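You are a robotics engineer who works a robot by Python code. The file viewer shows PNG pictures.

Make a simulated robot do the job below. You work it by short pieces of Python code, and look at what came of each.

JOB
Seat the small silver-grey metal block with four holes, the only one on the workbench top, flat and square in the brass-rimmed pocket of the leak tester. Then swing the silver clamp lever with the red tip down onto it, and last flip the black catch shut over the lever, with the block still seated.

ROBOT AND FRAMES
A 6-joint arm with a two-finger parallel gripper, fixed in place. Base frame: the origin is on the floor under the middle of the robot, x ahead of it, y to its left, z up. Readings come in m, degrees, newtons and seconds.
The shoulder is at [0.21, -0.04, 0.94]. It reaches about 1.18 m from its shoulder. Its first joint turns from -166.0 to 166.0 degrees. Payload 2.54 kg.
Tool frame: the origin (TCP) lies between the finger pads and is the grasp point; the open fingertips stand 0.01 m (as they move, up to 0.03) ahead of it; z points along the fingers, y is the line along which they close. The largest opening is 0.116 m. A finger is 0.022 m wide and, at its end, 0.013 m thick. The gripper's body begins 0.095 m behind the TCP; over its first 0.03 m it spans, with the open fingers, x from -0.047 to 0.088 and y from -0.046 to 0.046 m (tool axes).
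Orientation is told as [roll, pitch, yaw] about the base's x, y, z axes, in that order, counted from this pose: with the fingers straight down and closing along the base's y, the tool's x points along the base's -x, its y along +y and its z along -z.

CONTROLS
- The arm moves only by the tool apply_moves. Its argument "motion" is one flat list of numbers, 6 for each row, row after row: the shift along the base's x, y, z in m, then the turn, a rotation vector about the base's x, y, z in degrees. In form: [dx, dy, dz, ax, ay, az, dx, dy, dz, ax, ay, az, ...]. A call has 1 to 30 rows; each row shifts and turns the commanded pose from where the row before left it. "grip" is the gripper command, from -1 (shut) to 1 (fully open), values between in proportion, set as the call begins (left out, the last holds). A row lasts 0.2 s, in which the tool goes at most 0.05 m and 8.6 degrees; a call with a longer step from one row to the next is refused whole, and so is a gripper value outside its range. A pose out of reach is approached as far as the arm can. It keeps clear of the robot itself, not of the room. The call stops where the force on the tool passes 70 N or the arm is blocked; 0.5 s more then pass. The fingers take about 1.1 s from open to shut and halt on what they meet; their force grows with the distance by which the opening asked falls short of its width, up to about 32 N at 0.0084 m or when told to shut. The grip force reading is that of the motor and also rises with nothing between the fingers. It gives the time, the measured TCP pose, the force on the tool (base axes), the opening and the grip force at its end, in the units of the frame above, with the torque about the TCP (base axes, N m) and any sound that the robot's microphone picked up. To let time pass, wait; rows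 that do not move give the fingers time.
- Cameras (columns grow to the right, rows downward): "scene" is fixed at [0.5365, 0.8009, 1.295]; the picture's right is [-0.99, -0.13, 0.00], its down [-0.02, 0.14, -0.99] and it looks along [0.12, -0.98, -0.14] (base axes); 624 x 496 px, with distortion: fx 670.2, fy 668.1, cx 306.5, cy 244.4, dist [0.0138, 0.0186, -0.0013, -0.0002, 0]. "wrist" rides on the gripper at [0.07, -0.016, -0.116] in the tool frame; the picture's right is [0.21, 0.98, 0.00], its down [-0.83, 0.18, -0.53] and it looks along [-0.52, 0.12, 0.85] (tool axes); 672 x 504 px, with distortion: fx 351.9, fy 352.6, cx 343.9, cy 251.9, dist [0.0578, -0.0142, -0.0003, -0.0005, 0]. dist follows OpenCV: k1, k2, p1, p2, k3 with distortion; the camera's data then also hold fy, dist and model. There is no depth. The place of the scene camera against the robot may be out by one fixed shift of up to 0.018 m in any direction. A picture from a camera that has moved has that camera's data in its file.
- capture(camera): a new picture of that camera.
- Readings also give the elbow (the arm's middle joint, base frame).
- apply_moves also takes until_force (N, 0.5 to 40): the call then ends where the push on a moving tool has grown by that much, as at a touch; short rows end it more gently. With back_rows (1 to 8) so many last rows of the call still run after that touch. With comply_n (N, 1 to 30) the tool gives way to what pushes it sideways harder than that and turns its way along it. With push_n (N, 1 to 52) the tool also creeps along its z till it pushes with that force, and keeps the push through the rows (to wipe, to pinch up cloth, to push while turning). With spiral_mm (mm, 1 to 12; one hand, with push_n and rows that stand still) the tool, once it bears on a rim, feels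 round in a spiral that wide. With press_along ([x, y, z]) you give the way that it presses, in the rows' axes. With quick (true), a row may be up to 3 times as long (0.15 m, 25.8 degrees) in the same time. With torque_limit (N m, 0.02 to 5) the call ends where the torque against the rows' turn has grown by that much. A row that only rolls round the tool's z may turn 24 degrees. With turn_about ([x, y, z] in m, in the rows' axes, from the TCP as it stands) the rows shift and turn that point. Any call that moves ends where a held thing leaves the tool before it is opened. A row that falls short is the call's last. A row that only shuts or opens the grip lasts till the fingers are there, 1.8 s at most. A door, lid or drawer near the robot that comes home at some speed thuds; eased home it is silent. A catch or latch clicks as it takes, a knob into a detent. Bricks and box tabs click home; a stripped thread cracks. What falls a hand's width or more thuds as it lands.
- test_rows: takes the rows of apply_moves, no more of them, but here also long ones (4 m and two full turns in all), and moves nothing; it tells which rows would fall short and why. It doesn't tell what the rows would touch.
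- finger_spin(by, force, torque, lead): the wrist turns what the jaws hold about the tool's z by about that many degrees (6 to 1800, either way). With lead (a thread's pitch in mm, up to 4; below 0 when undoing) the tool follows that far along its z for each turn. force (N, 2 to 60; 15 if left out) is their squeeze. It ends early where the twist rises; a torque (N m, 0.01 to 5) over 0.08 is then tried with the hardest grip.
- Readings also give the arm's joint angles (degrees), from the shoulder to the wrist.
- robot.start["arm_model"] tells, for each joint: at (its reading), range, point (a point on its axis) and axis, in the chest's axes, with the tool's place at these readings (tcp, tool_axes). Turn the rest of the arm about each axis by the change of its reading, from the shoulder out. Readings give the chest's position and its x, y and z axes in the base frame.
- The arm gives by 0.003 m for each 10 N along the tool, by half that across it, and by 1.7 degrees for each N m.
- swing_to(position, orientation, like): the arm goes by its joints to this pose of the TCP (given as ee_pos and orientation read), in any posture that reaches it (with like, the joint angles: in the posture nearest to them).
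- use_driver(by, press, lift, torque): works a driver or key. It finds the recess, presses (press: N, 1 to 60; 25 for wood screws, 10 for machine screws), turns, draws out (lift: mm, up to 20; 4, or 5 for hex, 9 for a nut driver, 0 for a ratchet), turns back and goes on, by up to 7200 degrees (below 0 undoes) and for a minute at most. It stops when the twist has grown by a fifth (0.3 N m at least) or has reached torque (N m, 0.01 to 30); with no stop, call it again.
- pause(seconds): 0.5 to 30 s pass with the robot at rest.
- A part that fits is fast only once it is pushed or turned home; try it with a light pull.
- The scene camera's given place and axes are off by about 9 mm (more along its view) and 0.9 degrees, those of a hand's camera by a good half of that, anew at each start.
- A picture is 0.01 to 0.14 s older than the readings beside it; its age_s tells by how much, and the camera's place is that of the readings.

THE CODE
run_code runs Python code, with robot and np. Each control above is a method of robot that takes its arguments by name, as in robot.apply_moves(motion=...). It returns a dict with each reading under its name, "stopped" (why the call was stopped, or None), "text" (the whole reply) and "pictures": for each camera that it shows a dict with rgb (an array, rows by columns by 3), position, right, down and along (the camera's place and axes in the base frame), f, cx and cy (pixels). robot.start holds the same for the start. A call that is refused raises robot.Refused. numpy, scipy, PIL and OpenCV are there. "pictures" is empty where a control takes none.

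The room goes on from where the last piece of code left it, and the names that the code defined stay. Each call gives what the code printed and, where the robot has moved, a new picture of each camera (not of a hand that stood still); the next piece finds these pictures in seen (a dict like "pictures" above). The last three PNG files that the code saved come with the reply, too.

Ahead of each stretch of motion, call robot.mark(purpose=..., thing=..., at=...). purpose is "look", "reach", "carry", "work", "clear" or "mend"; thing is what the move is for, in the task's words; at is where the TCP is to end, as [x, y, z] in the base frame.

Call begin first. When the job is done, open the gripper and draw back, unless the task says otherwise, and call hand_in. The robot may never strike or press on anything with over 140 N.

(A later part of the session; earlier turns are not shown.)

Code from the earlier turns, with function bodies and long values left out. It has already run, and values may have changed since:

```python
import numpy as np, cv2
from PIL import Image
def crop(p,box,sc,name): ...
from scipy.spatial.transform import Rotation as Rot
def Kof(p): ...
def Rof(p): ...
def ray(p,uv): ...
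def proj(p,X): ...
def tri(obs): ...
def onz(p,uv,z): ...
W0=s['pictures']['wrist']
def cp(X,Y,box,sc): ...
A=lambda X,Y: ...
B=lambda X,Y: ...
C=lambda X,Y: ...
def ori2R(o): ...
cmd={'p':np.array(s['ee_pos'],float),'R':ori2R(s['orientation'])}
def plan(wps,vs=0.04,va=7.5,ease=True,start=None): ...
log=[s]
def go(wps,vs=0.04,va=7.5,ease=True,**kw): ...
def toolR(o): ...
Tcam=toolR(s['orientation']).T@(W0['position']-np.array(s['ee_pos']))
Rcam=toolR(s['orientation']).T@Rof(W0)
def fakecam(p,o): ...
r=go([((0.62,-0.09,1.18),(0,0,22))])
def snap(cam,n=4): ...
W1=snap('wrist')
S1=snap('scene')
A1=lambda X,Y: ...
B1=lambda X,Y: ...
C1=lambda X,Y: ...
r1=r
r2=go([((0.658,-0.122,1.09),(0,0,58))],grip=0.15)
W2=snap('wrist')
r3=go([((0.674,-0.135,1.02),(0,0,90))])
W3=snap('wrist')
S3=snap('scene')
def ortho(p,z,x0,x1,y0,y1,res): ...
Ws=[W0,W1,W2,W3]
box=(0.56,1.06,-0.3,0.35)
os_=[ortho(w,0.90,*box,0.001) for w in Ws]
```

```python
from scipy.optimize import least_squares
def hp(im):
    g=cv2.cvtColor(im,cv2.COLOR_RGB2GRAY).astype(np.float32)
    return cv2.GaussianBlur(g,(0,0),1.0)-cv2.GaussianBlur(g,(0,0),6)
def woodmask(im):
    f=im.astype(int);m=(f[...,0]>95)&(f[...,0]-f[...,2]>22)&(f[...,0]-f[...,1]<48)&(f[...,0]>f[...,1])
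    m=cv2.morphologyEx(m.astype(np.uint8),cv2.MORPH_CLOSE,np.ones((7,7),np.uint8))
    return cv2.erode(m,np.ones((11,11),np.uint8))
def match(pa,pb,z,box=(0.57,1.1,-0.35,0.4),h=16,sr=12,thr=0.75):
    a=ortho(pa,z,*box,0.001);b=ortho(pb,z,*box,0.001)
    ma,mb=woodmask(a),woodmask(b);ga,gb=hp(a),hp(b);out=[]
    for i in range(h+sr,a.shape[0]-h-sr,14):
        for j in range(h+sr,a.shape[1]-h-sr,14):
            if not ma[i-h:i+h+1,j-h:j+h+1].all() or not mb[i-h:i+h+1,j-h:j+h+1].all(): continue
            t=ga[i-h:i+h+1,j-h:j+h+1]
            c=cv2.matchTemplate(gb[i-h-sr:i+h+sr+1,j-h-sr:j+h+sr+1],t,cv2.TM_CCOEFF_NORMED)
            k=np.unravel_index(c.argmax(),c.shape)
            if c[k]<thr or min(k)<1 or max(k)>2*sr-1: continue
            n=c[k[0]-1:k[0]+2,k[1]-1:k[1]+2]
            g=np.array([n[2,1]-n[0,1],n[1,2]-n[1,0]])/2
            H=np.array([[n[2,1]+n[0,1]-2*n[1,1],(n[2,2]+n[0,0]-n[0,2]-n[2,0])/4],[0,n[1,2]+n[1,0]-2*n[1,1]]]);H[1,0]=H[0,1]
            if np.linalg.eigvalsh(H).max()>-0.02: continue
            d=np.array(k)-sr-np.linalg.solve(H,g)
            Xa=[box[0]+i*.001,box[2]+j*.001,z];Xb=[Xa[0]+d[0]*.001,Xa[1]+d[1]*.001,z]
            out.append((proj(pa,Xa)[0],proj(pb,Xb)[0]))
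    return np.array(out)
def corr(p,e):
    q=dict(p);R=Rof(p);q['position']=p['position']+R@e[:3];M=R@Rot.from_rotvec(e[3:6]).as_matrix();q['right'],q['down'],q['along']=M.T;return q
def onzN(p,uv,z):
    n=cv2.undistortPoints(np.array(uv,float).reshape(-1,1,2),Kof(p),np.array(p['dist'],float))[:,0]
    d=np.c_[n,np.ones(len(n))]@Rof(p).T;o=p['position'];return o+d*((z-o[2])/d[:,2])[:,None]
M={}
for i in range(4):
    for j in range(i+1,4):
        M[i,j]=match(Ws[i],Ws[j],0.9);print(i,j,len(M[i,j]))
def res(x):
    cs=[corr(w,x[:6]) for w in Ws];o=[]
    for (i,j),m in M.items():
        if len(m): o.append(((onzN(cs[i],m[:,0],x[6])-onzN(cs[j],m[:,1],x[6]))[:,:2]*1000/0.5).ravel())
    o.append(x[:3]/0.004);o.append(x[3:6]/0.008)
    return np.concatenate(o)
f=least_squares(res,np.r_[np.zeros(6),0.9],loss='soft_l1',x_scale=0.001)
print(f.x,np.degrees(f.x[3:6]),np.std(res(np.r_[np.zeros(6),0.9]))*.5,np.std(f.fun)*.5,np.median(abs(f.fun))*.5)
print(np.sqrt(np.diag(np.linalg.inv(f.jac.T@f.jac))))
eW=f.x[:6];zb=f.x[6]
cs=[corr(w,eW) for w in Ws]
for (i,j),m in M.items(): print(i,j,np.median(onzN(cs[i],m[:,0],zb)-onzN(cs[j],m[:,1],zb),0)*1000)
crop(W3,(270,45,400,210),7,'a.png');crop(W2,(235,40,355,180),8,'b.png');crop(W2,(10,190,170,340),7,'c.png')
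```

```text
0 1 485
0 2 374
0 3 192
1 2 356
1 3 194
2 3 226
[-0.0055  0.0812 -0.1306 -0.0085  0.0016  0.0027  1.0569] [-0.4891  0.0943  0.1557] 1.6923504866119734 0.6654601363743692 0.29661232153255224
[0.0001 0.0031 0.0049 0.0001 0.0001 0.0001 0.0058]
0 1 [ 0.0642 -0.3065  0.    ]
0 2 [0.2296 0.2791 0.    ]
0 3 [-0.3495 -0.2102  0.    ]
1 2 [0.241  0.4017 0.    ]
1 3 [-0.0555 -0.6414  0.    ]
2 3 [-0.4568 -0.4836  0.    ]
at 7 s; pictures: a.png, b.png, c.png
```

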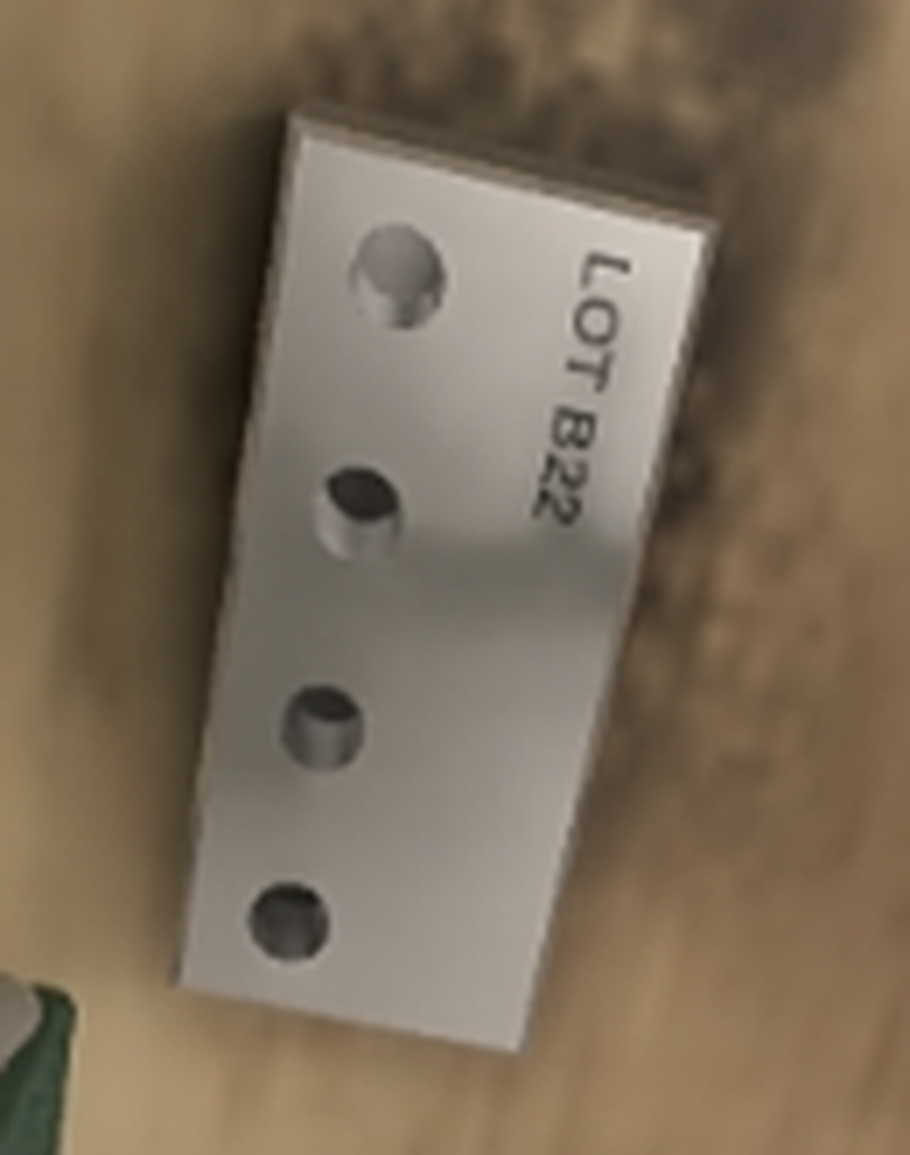

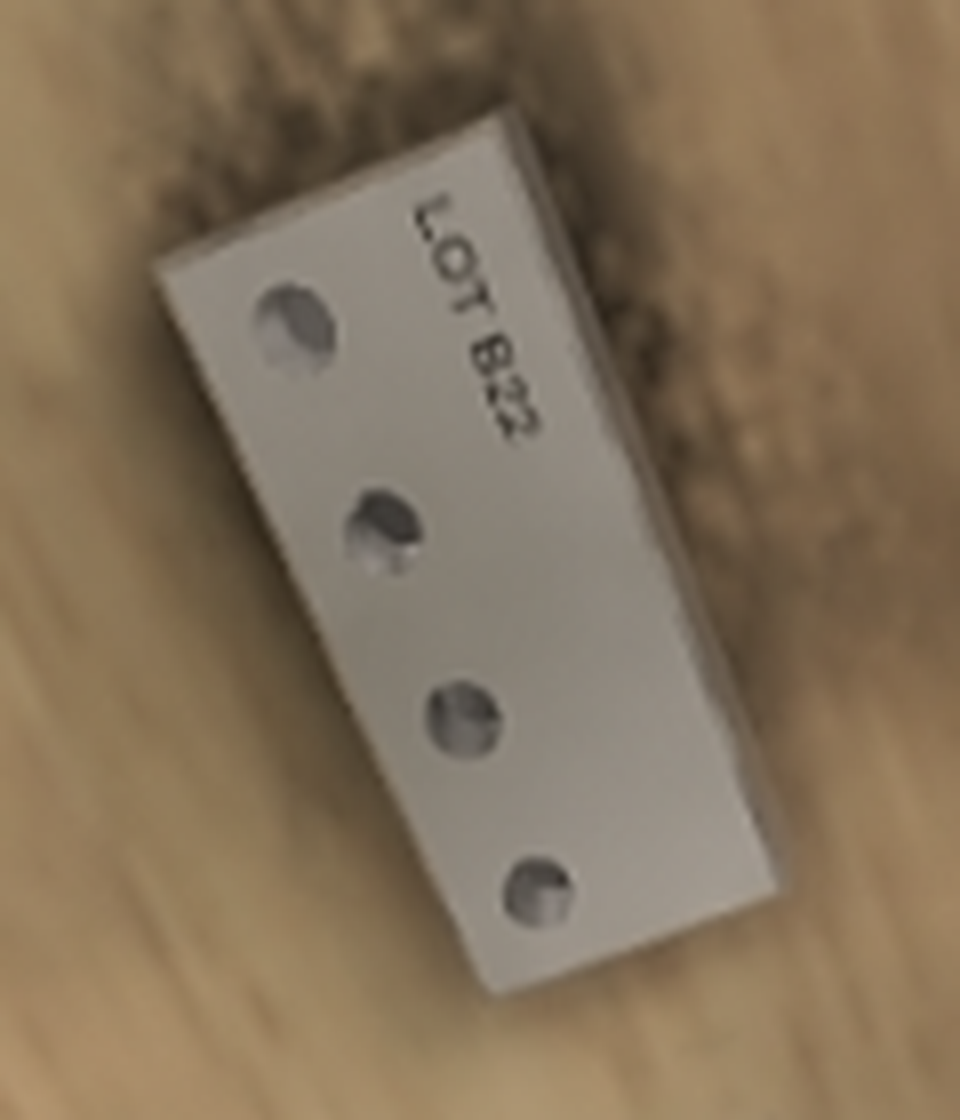

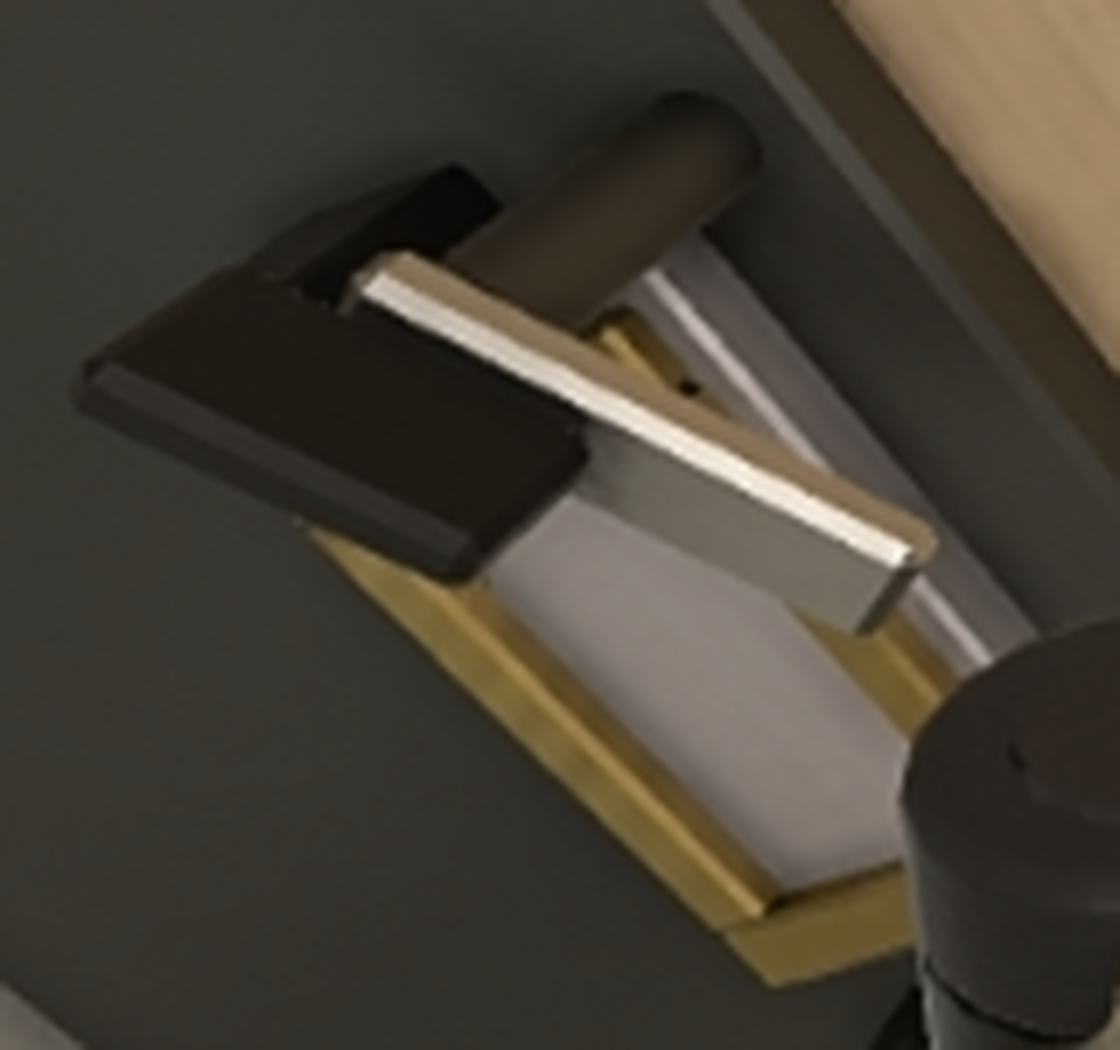

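```python
def mk(x): return np.r_[Rcam.T@np.array([x[0],x[1],dzc]),x[2:5]]
dzc=0.0
def res(x):
    e=mk(x);cs=[corr(corr(w,e),x[6+6*i:12+6*i]) for i,w in enumerate(Ws)];o=[]
    for (i,j),m in M.items():
        d=((onzN(cs[i],m[:,0],x[5])-onzN(cs[j],m[:,1],x[5]))[:,:2]*1000/0.5).ravel()
        o.append(0.4*np.sign(d)*np.sqrt(2*(np.sqrt(1+d*d)-1)))
    o.append(x[6:]/np.tile([.0002]*3+[.0006]*3,len(Ws)))
    return np.concatenate(o)
f=least_squares(res,np.r_[np.zeros(5),0.9,np.zeros(24)],x_scale=0.001)
print(f.x[:6],np.degrees(f.x[2:5]),np.median(abs(f.fun))*.5/.4);print(f.x[6:].reshape(-1,6)*1000)
print(np.sqrt(np.diag(np.linalg.inv(f.jac.T@f.jac)))[:6])
eW=mk(f.x);zb=f.x[5]
cs=[corr(corr(w,eW),f.x[6+6*i:12+6*i]) for i,w in enumerate(Ws)]
A3=lambda X,Y:cp(X,Y,(270,45),7);B2=lambda X,Y:cp(X,Y,(235,40),8);C2=lambda X,Y:cp(X,Y,(10,190),7)
blk={'h1':((251,383),(295,331),(399,277)),'h2':((398,476),(383,533),(359,515)),'h3':((538,566),(464,720),(323,729)),'h4':((673,651),(538,892),(289,922)),
'c--':((272,148),(505,115),(714,228)),'c-+':((838,522),(783,890),(521,1052)),'c++':((695,750),(494,998),(176,985)),'c+-':((146,408),(155,275),(294,124))}
for k,(a,b,c) in blk.items(): print(k,*tri([(cs[1],B1(*a)),(cs[2],B2(*b)),(cs[3],A3(*c))]))
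for k,(a,b) in {'rim++':((680,667),(776,988)),'rimjoint':((638,648),(725,930)),'bar tip-':((538,357),(915,558)),'bar tip+':((535,413),(865,637)),'bar root':((236,346),(362,285)),'wing a':((146,445),(78,390)),'wing b':((335,452),(468,565))}.items(): print(k,*tri([(cs[1],A1(*a)),(cs[2],C2(*b))]))
for k,(a,b) in {'rim++':((680,667),(556,671)),'rim-+':((790,515),(556,592)),'pin':((895,635),(596,629)),'bolt':((1018,546),(677,574)),'platec':((1109,513),(716,555))}.items(): print(k,*tri([(cs[1],A1(*a)),(cs[0],C(*b))]))
crop(W1,(150,170,230,290),8,'a.png');crop(W1,(465,235,560,335),8,'b.png');crop(W3,(230,170,480,300),5,'c.png')
```

```text
[ 0.0017 -0.0048 -0.0097  0.0008  0.0024  0.9026] [-0.5534  0.0482  0.137 ] 0.08821719475463363
[[ 0.0529 -0.091   0.0831  0.1321  0.9196  0.4944]
 [ 0.1085 -0.002  -0.1041  0.3226 -0.3026  0.8422]
 [-0.4014  0.0006  0.0901 -0.5646 -0.8002 -0.6682]
 [ 0.2401  0.0933 -0.0704  0.1101  0.1831 -0.6684]]
[0.0004 0.0004 0.0004 0.0007 0.001  0.0004]
h1 [ 0.6973 -0.1765  0.9206] [2.3447398800344494e-05, 0.00010485061765880065, 8.632720749407874e-05]
h2 [ 0.6973 -0.1584  0.9203] [4.668950716002675e-05, 2.4663192245838637e-05, 3.8587371586925877e-05]
h3 [ 0.6973 -0.1405  0.9204] [0.00010114669093881048, 7.596642835303909e-05, 3.334879567360401e-05]
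h4 [ 0.6973 -0.1226  0.9201] [4.016577425791207e-05, 0.00011307813607972379, 7.377376504119661e-05]
c-- [ 0.6735 -0.1851  0.919 ] [0.0003985367670848471, 0.0007166617791432943, 0.0003357756728705934]
c-+ [ 0.6739 -0.1139  0.9183] [0.00016512799134409272, 0.0002456867857970954, 0.00010499712478596544]
c++ [ 0.7062 -0.1144  0.9203] [0.00019156959361461725, 0.00041255911616456457, 0.00027062290964710703]
c+- [ 0.707  -0.1848  0.9201] [0.0003347697625987804, 0.0004173388665341709, 0.0001244340419232484]
rim++ [ 0.9419 -0.0189  0.9382] [0.0001010078509725678, 0.00010100785097261716]
rimjoint [ 0.9444 -0.0292  0.9354] [7.917166479034588e-05, 7.917166479040818e-05]
bar tip- [ 0.8433 -0.0925  0.9739] [6.492378898856704e-05, 6.492378898869434e-05]
bar tip+ [ 0.8501 -0.088   0.9802] [0.0003378158030396024, 0.0003378158030395327]
bar root [ 0.8719 -0.141   0.9749] [0.0002595762934521361, 0.0002595762934521012]
wing a [ 0.8813 -0.1457  0.9972] [0.0004327038123693597, 0.0004327038123695584]
wing b [ 0.8645 -0.1167  0.9964] [3.381175044113689e-05, 3.3811750441087146e-05]
rim++ [ 0.94   -0.0195  0.9396] [0.00012944230956309406, 0.00012944230956310877]
rim-+ [ 0.8876 -0.0198  0.9353] [0.00028664730958339127, 0.0002866473095835461]
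pin [0.8828 0.0083 0.9604] [3.848089391573266e-05, 3.848089391588747e-05]
bolt [0.877  0.0342 0.9224] [0.00019302756228767968, 0.00019302756228787232]
platec [0.8643 0.0511 0.9151] [0.0018450674680207284, 0.001845067468020916]
at 7 s; pictures: a.png, b.png, c.png
```

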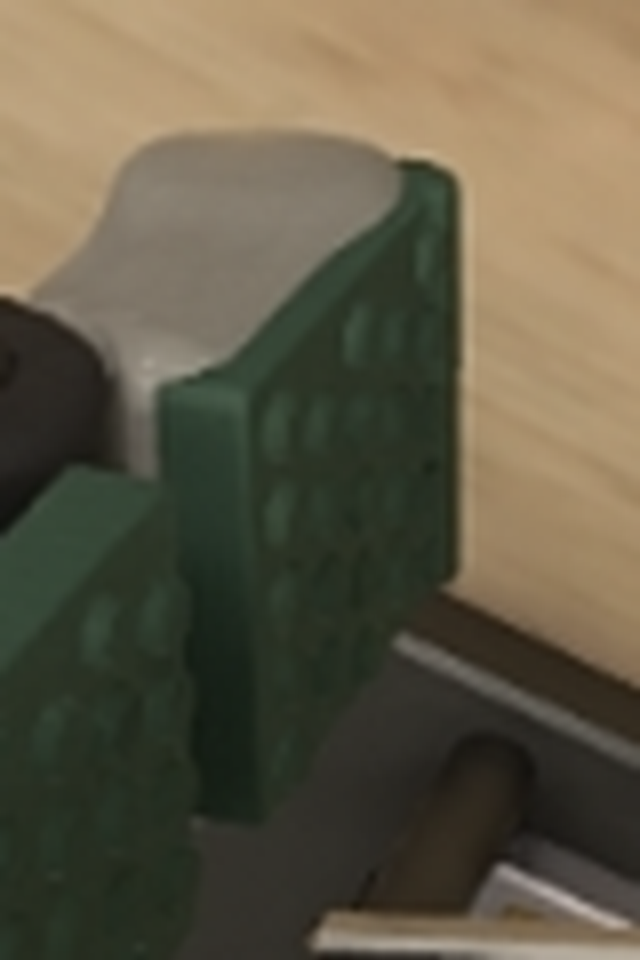

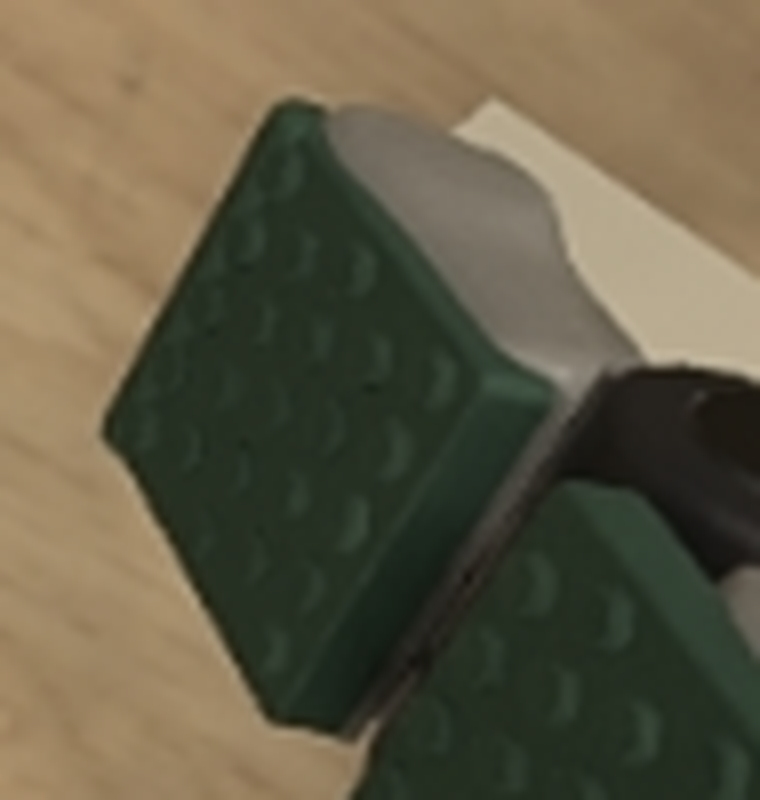

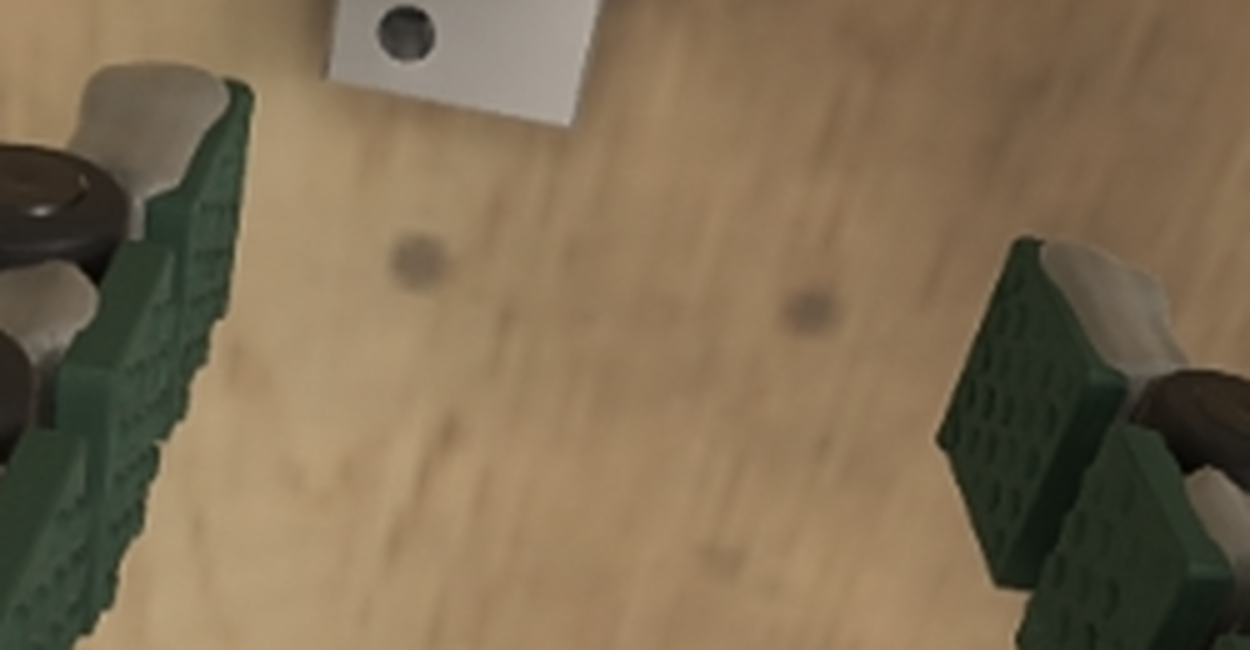

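```python
TC=dict(W0);TC['position']=Tcam;TC['right'],TC['down'],TC['along']=Rcam.T;TC=corr(TC,eW)
def onplane(p,uv,ax,v):
    o,d=ray(p,uv);return o+d*(v-o[ax])/d[ax]
def symtri(l,r_):
    o1,d1=ray(TC,l);o2,d2=ray(TC,r_);m=np.array([1,-1,1]);A_=np.zeros((3,3));b=np.zeros(3)
    for o,d in((o1*m,d1*m),(o2,d2)):
        Mx=np.eye(3)-np.outer(d,d);A_+=Mx;b+=Mx@o
    return np.linalg.solve(A_,b)
L=lambda X,Y:cp(X,Y,(150,170),8);Rr=lambda X,Y:cp(X,Y,(465,235),8);F=lambda X,Y:cp(X,Y,(230,170),5)
for l,r_,w in[(L(460,172),Rr(277,97),.1161),(L(460,580),Rr(102,430),.1161),(L(247,390),Rr(485,378),.1161),(L(262,822),Rr(275,722),.1161),(F(256,86),F(1015,236),.0668),(F(232,290),F(936,438),.0668)]:
    print(symtri(l,r_),onplane(TC,l,1,-w/2),onplane(TC,r_,1,w/2))
for rr,w in ((r1,W1),(r2,W2),(r3,W3)): print(toolR(rr['orientation']).T@(w['position']-np.array(rr['ee_pos'])))
im=[ortho(cs[i],0.937,0.86,0.96,-0.13,0.0,0.0002) for i in (0,1,2)]
Image.fromarray(np.vstack([np.hstack(im[:2]),np.hstack([im[2],ortho(cs[3],0.9203,0.64,0.74,-0.21,-0.08,0.0002)[:im[2].shape[0],:im[2].shape[1]]])])).save('a.png')
```

```text
[0.0069 0.0612 0.0144] [ 0.0119 -0.058   0.0041] [0.0096 0.0581 0.0095]
[-0.0155  0.0606  0.0129] [-0.0101 -0.058   0.0044] [-0.0124  0.0581  0.0091]
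[ 0.0065  0.0625 -0.0088] [ 0.0136 -0.058  -0.0202] [ 0.0099  0.0581 -0.0145]
[-0.0156  0.0623 -0.0095] [-0.0066 -0.058  -0.0203] [-0.0111  0.0581 -0.0148]
[0.0068 0.0354 0.0322] [ 0.0157 -0.0334  0.012 ] [0.0092 0.0334 0.0271]
[-0.015   0.0352  0.0319] [-0.0031 -0.0334  0.0132] [-0.0129  0.0334  0.0268]
[ 0.0707 -0.0162 -0.1153]
[ 0.0701 -0.0148 -0.1149]
[ 0.0716 -0.0166 -0.1154]
at 7 s; pictures: a.png
```

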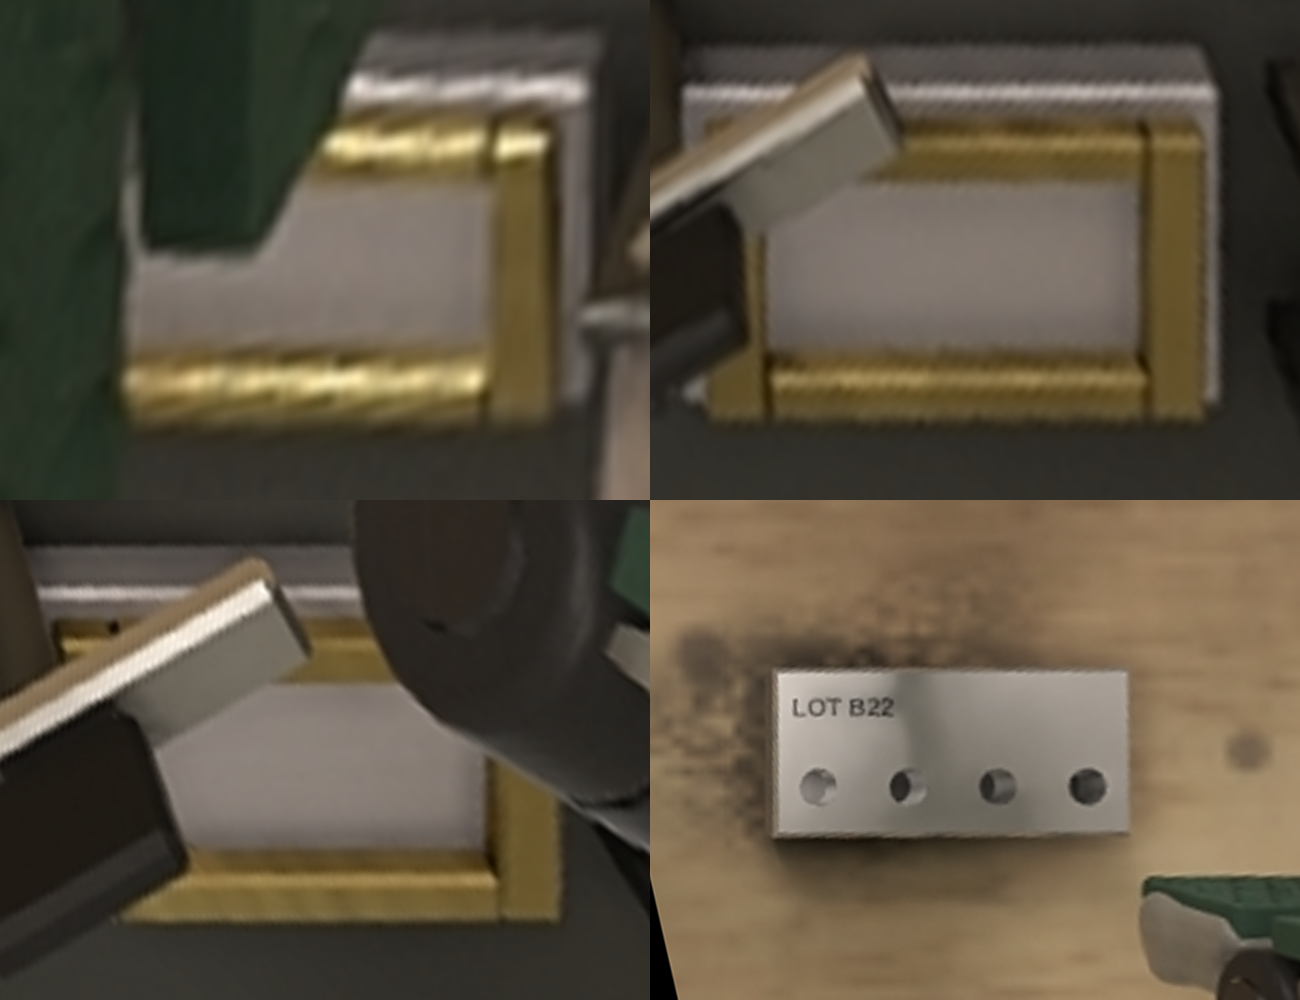

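```python
robot.mark(purpose="reach",thing="small silver-grey metal block",at=[0.6903,-0.1496,0.9405])
r4=go([((0.688,-0.1475,0.975),(0,0,90)),((0.6903,-0.1496,0.9405),(0,0,90))],vs=0.022)
W4=snap('wrist');S4=snap('scene')
crop(S4,(230,330,350,420),9,'a.png');crop(W4,(220,100,500,320),4,'b.png')
print(W4['position']-toolR(r4['orientation'])@Tcam)
```

```text
time_s: 8.3
ee_pos: [0.6897, -0.1495, 0.9423]
orientation: [0.0, -0.2, 89.9]
wrist_force: [-0.3, -0.1, 0.2]
wrist_torque: [0.02, 0.01, 0.0]
width: 0.0668
grasp_force: 0.0
joint angles: [12.8, 6.1, 0.0, 119.6, 0.0, 90.0, -102.6]
elbow: [0.2571, -0.0475, 1.3831]
joints allow a turn about the tool's z of: [270.0, -70.0]
chest position: [0.2108, -0.0011, 0.9386]
chest axes: [[1.0, 0.0, -0.0007], [0.0, 1.0, 0.0005], [0.0007, -0.0005, 1.0]]
[ 0.6884 -0.148   0.9418]
at 8 s; pictures: scene, wrist, a.png, b.png
```

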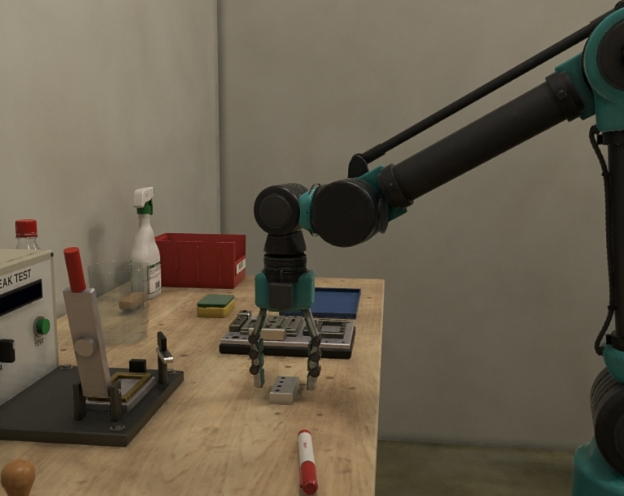

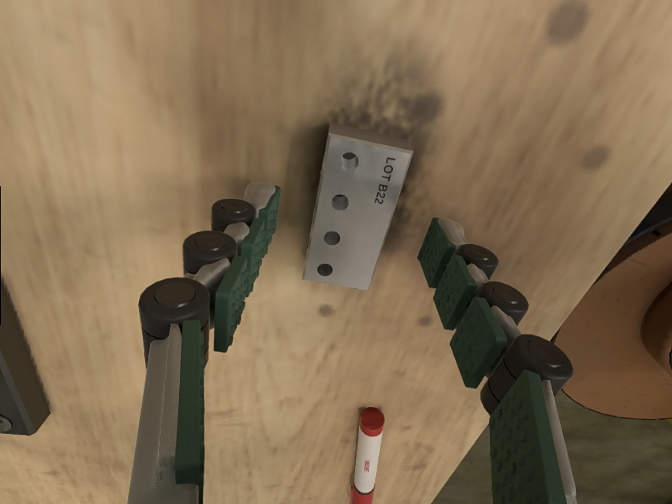

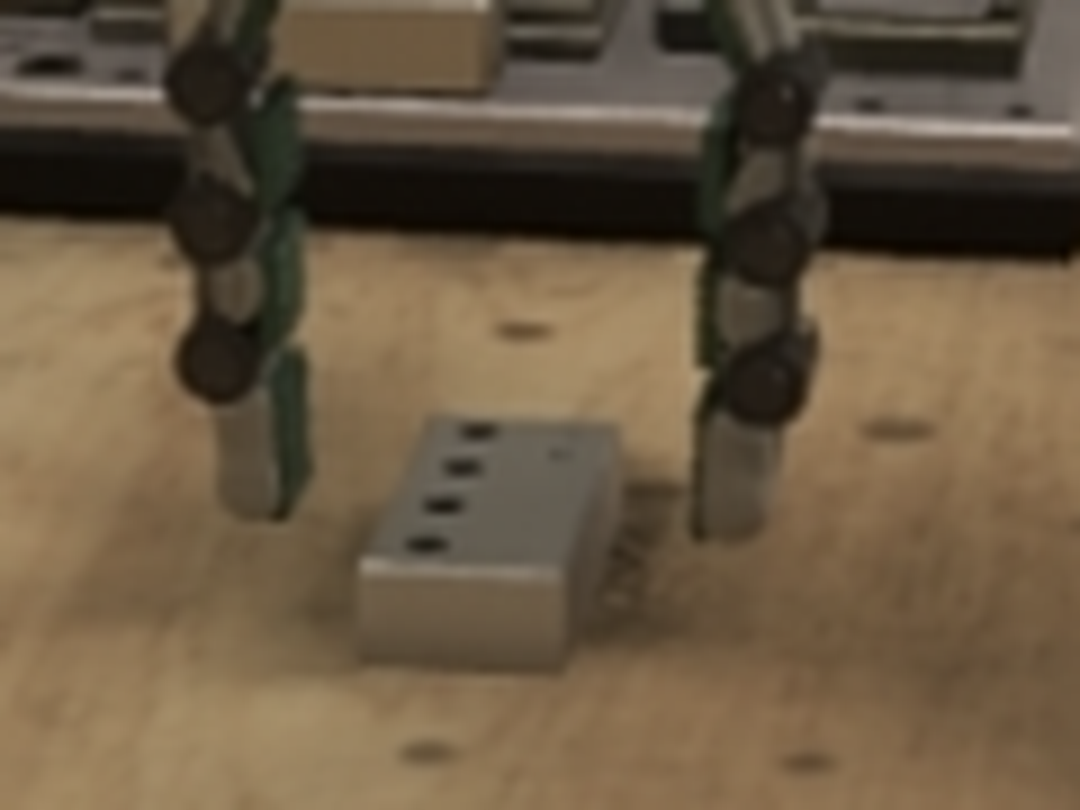

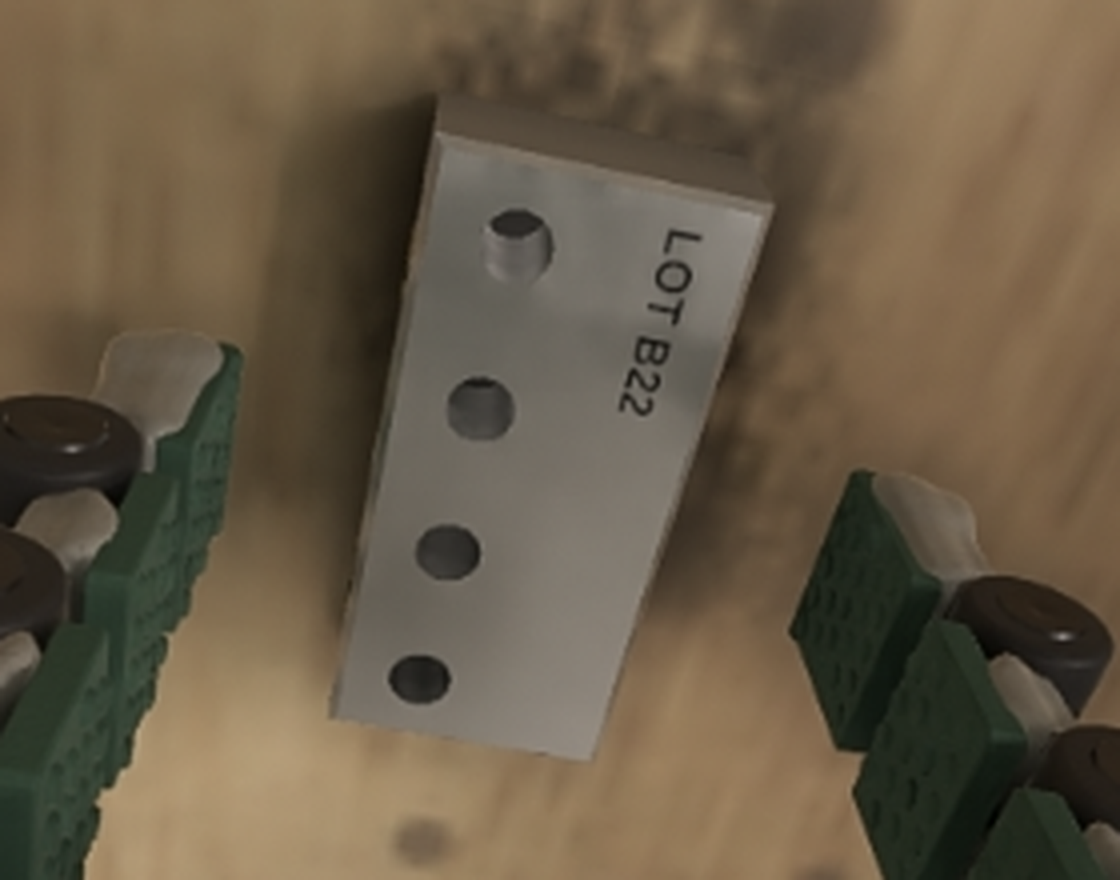

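```python
def rows_(rows,**kw):
    rows=np.array(rows,float).reshape(-1,6)
    r=robot.apply_moves(motion=[float(x) for x in rows.ravel()],**kw)
    if r['stopped']: cmd['p']=np.array(r['ee_pos'],float);cmd['R']=ori2R(r['orientation'])
    else:
        for w in rows: cmd['p']=cmd['p']+w[:3];cmd['R']=Rot.from_rotvec(w[3:],degrees=True)*cmd['R']
    log.append(r);print(r['text']);return r
robot.mark(purpose="reach",thing="small silver-grey metal block",at=[0.6903,-0.1496,0.9365])
r5=rows_([[0,0,-0.004,0,0,0]]+[[0]*6]*3,grip=-1)
W5=snap('wrist');S5=snap('scene')
crop(S5,(230,330,350,420),9,'a.png');crop(W5,(220,100,500,320),4,'b.png')
```

```text
time_s: 9.6
ee_pos: [0.6914, -0.1487, 0.9373]
orientation: [0.1, -0.2, 89.9]
wrist_force: [0.3, 0.6, 1.2]
mean force: [-0.12, -0.26, 0.51]
wrist_torque: [-0.01, 0.01, 0.02]
width: 0.0334
grasp_force: 31.3
joint angles: [12.8, 6.6, 0.0, 120.3, 0.1, 90.2, -102.6]
elbow: [0.2602, -0.0516, 1.3816]
joints allow a turn about the tool's z of: [270.0, -70.0]
chest position: [0.2097, -0.0006, 0.9383]
chest axes: [[1.0, 0.0, -0.0007], [0.0, 1.0, 0.0005], [0.0007, -0.0005, 1.0]]
at 10 s; pictures: scene, wrist, a.png, b.png
```

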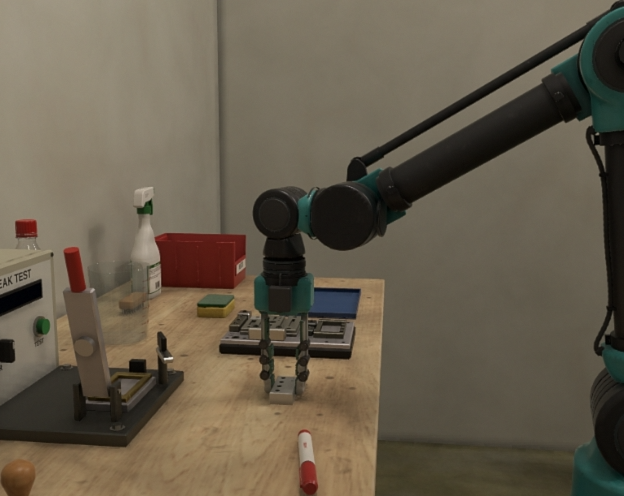

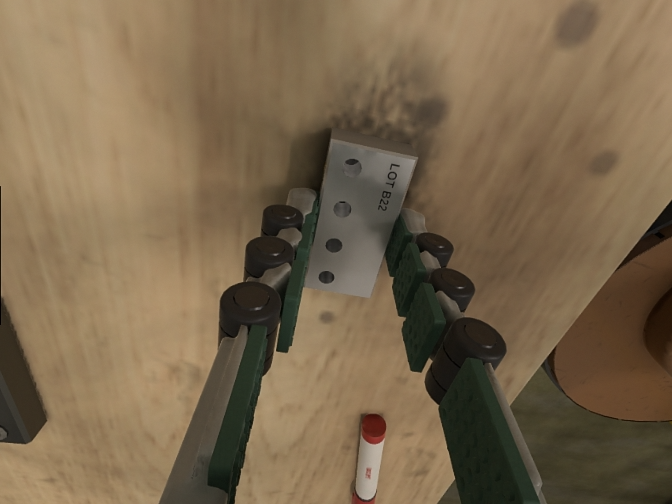

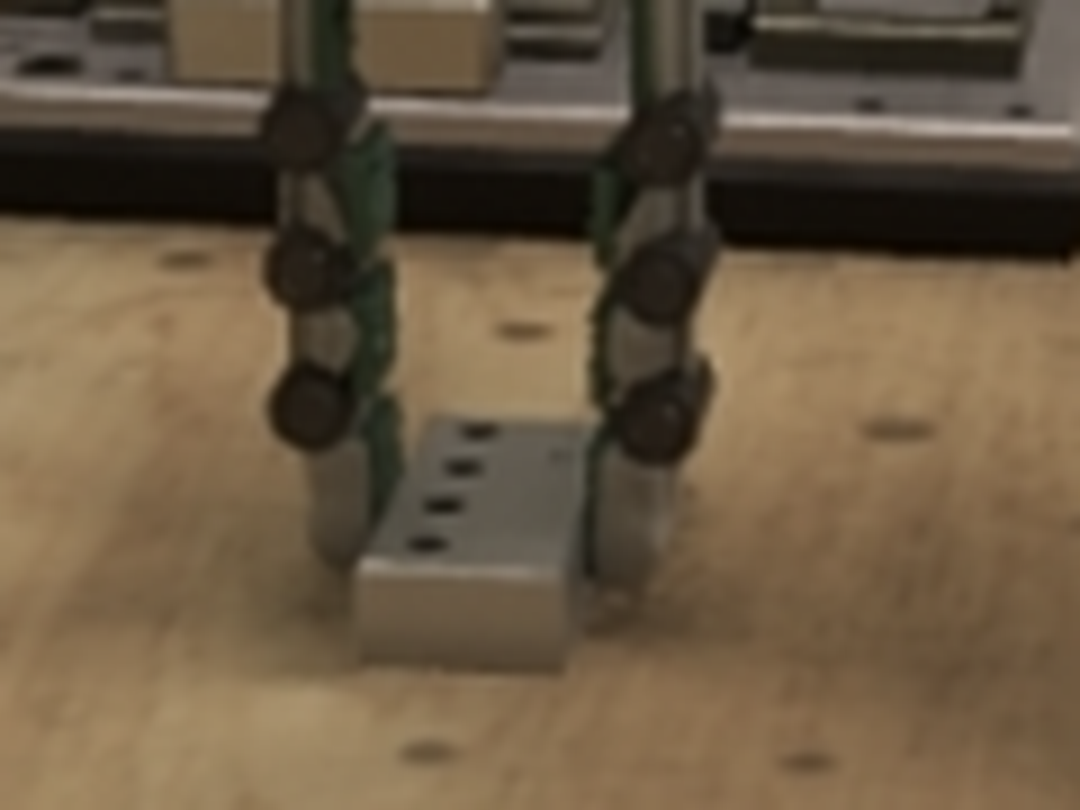

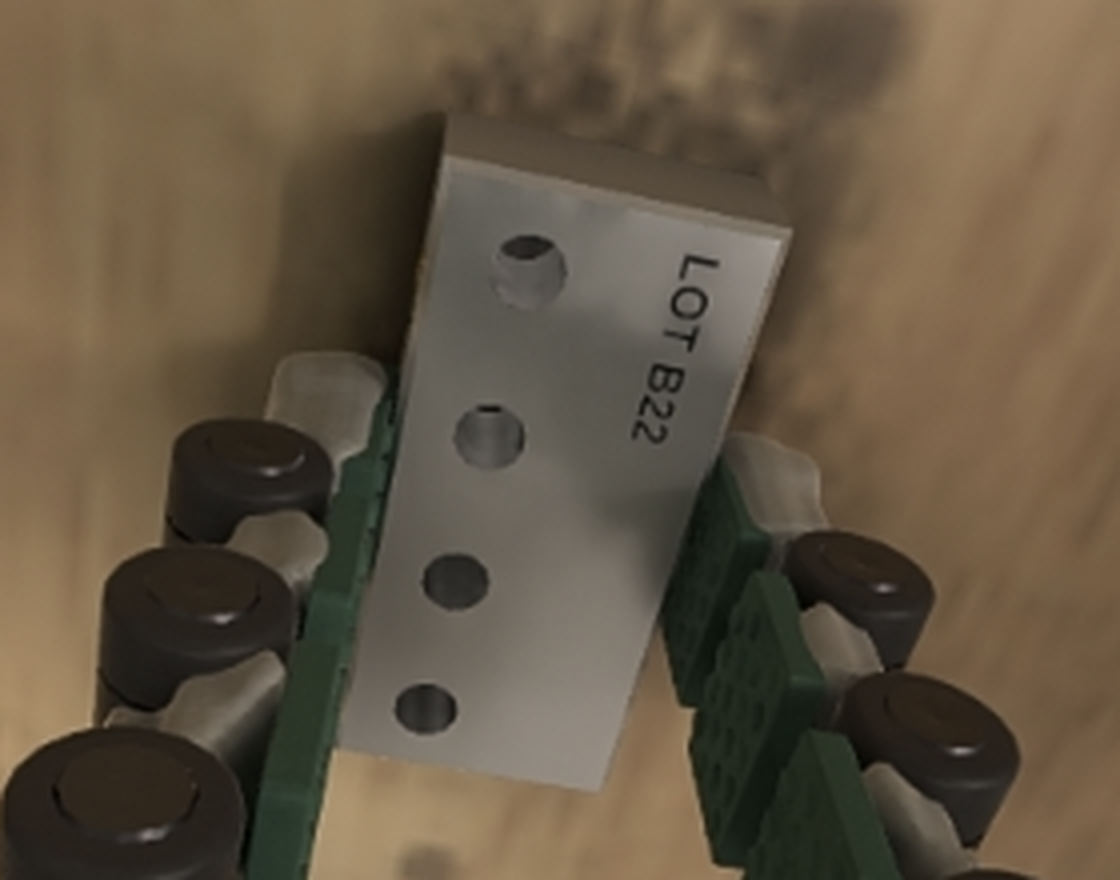

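```python
robot.mark(purpose="carry",thing="small silver-grey metal block",at=[0.9155,-0.069,0.967])
r6=go([((0.70,-0.146,1.01),(0,0,90)),((0.79,-0.105,1.066),(0,0,90)),((0.885,-0.074,1.066),(0,0,90)),((0.9155,-0.069,1.04),(0,0,90))],vs=0.035)
W6=snap('wrist');S6=snap('scene')
crop(S6,(60,290,200,430),8,'a.png');crop(W6,(220,0,500,320),4,'b.png')
```

```text
time_s: 12.7
ee_pos: [0.9147, -0.068, 1.0399]
orientation: [0.1, -0.2, 89.9]
wrist_force: [-0.2, 0.2, -1.0]
wrist_torque: [0.01, -0.02, 0.02]
width: 0.0334
grasp_force: 31.9
joint angles: [2.3, 28.6, 0.0, 96.4, 0.1, 90.2, -92.1]
elbow: [0.4215, -0.0458, 1.3308]
joints allow a turn about the tool's z of: [260.0, -80.0]
chest position: [0.21, -0.0004, 0.9382]
chest axes: [[1.0, 0.0, -0.001], [0.0, 1.0, 0.0003], [0.001, -0.0003, 1.0]]
at 13 s; pictures: scene, wrist, a.png, b.png
```

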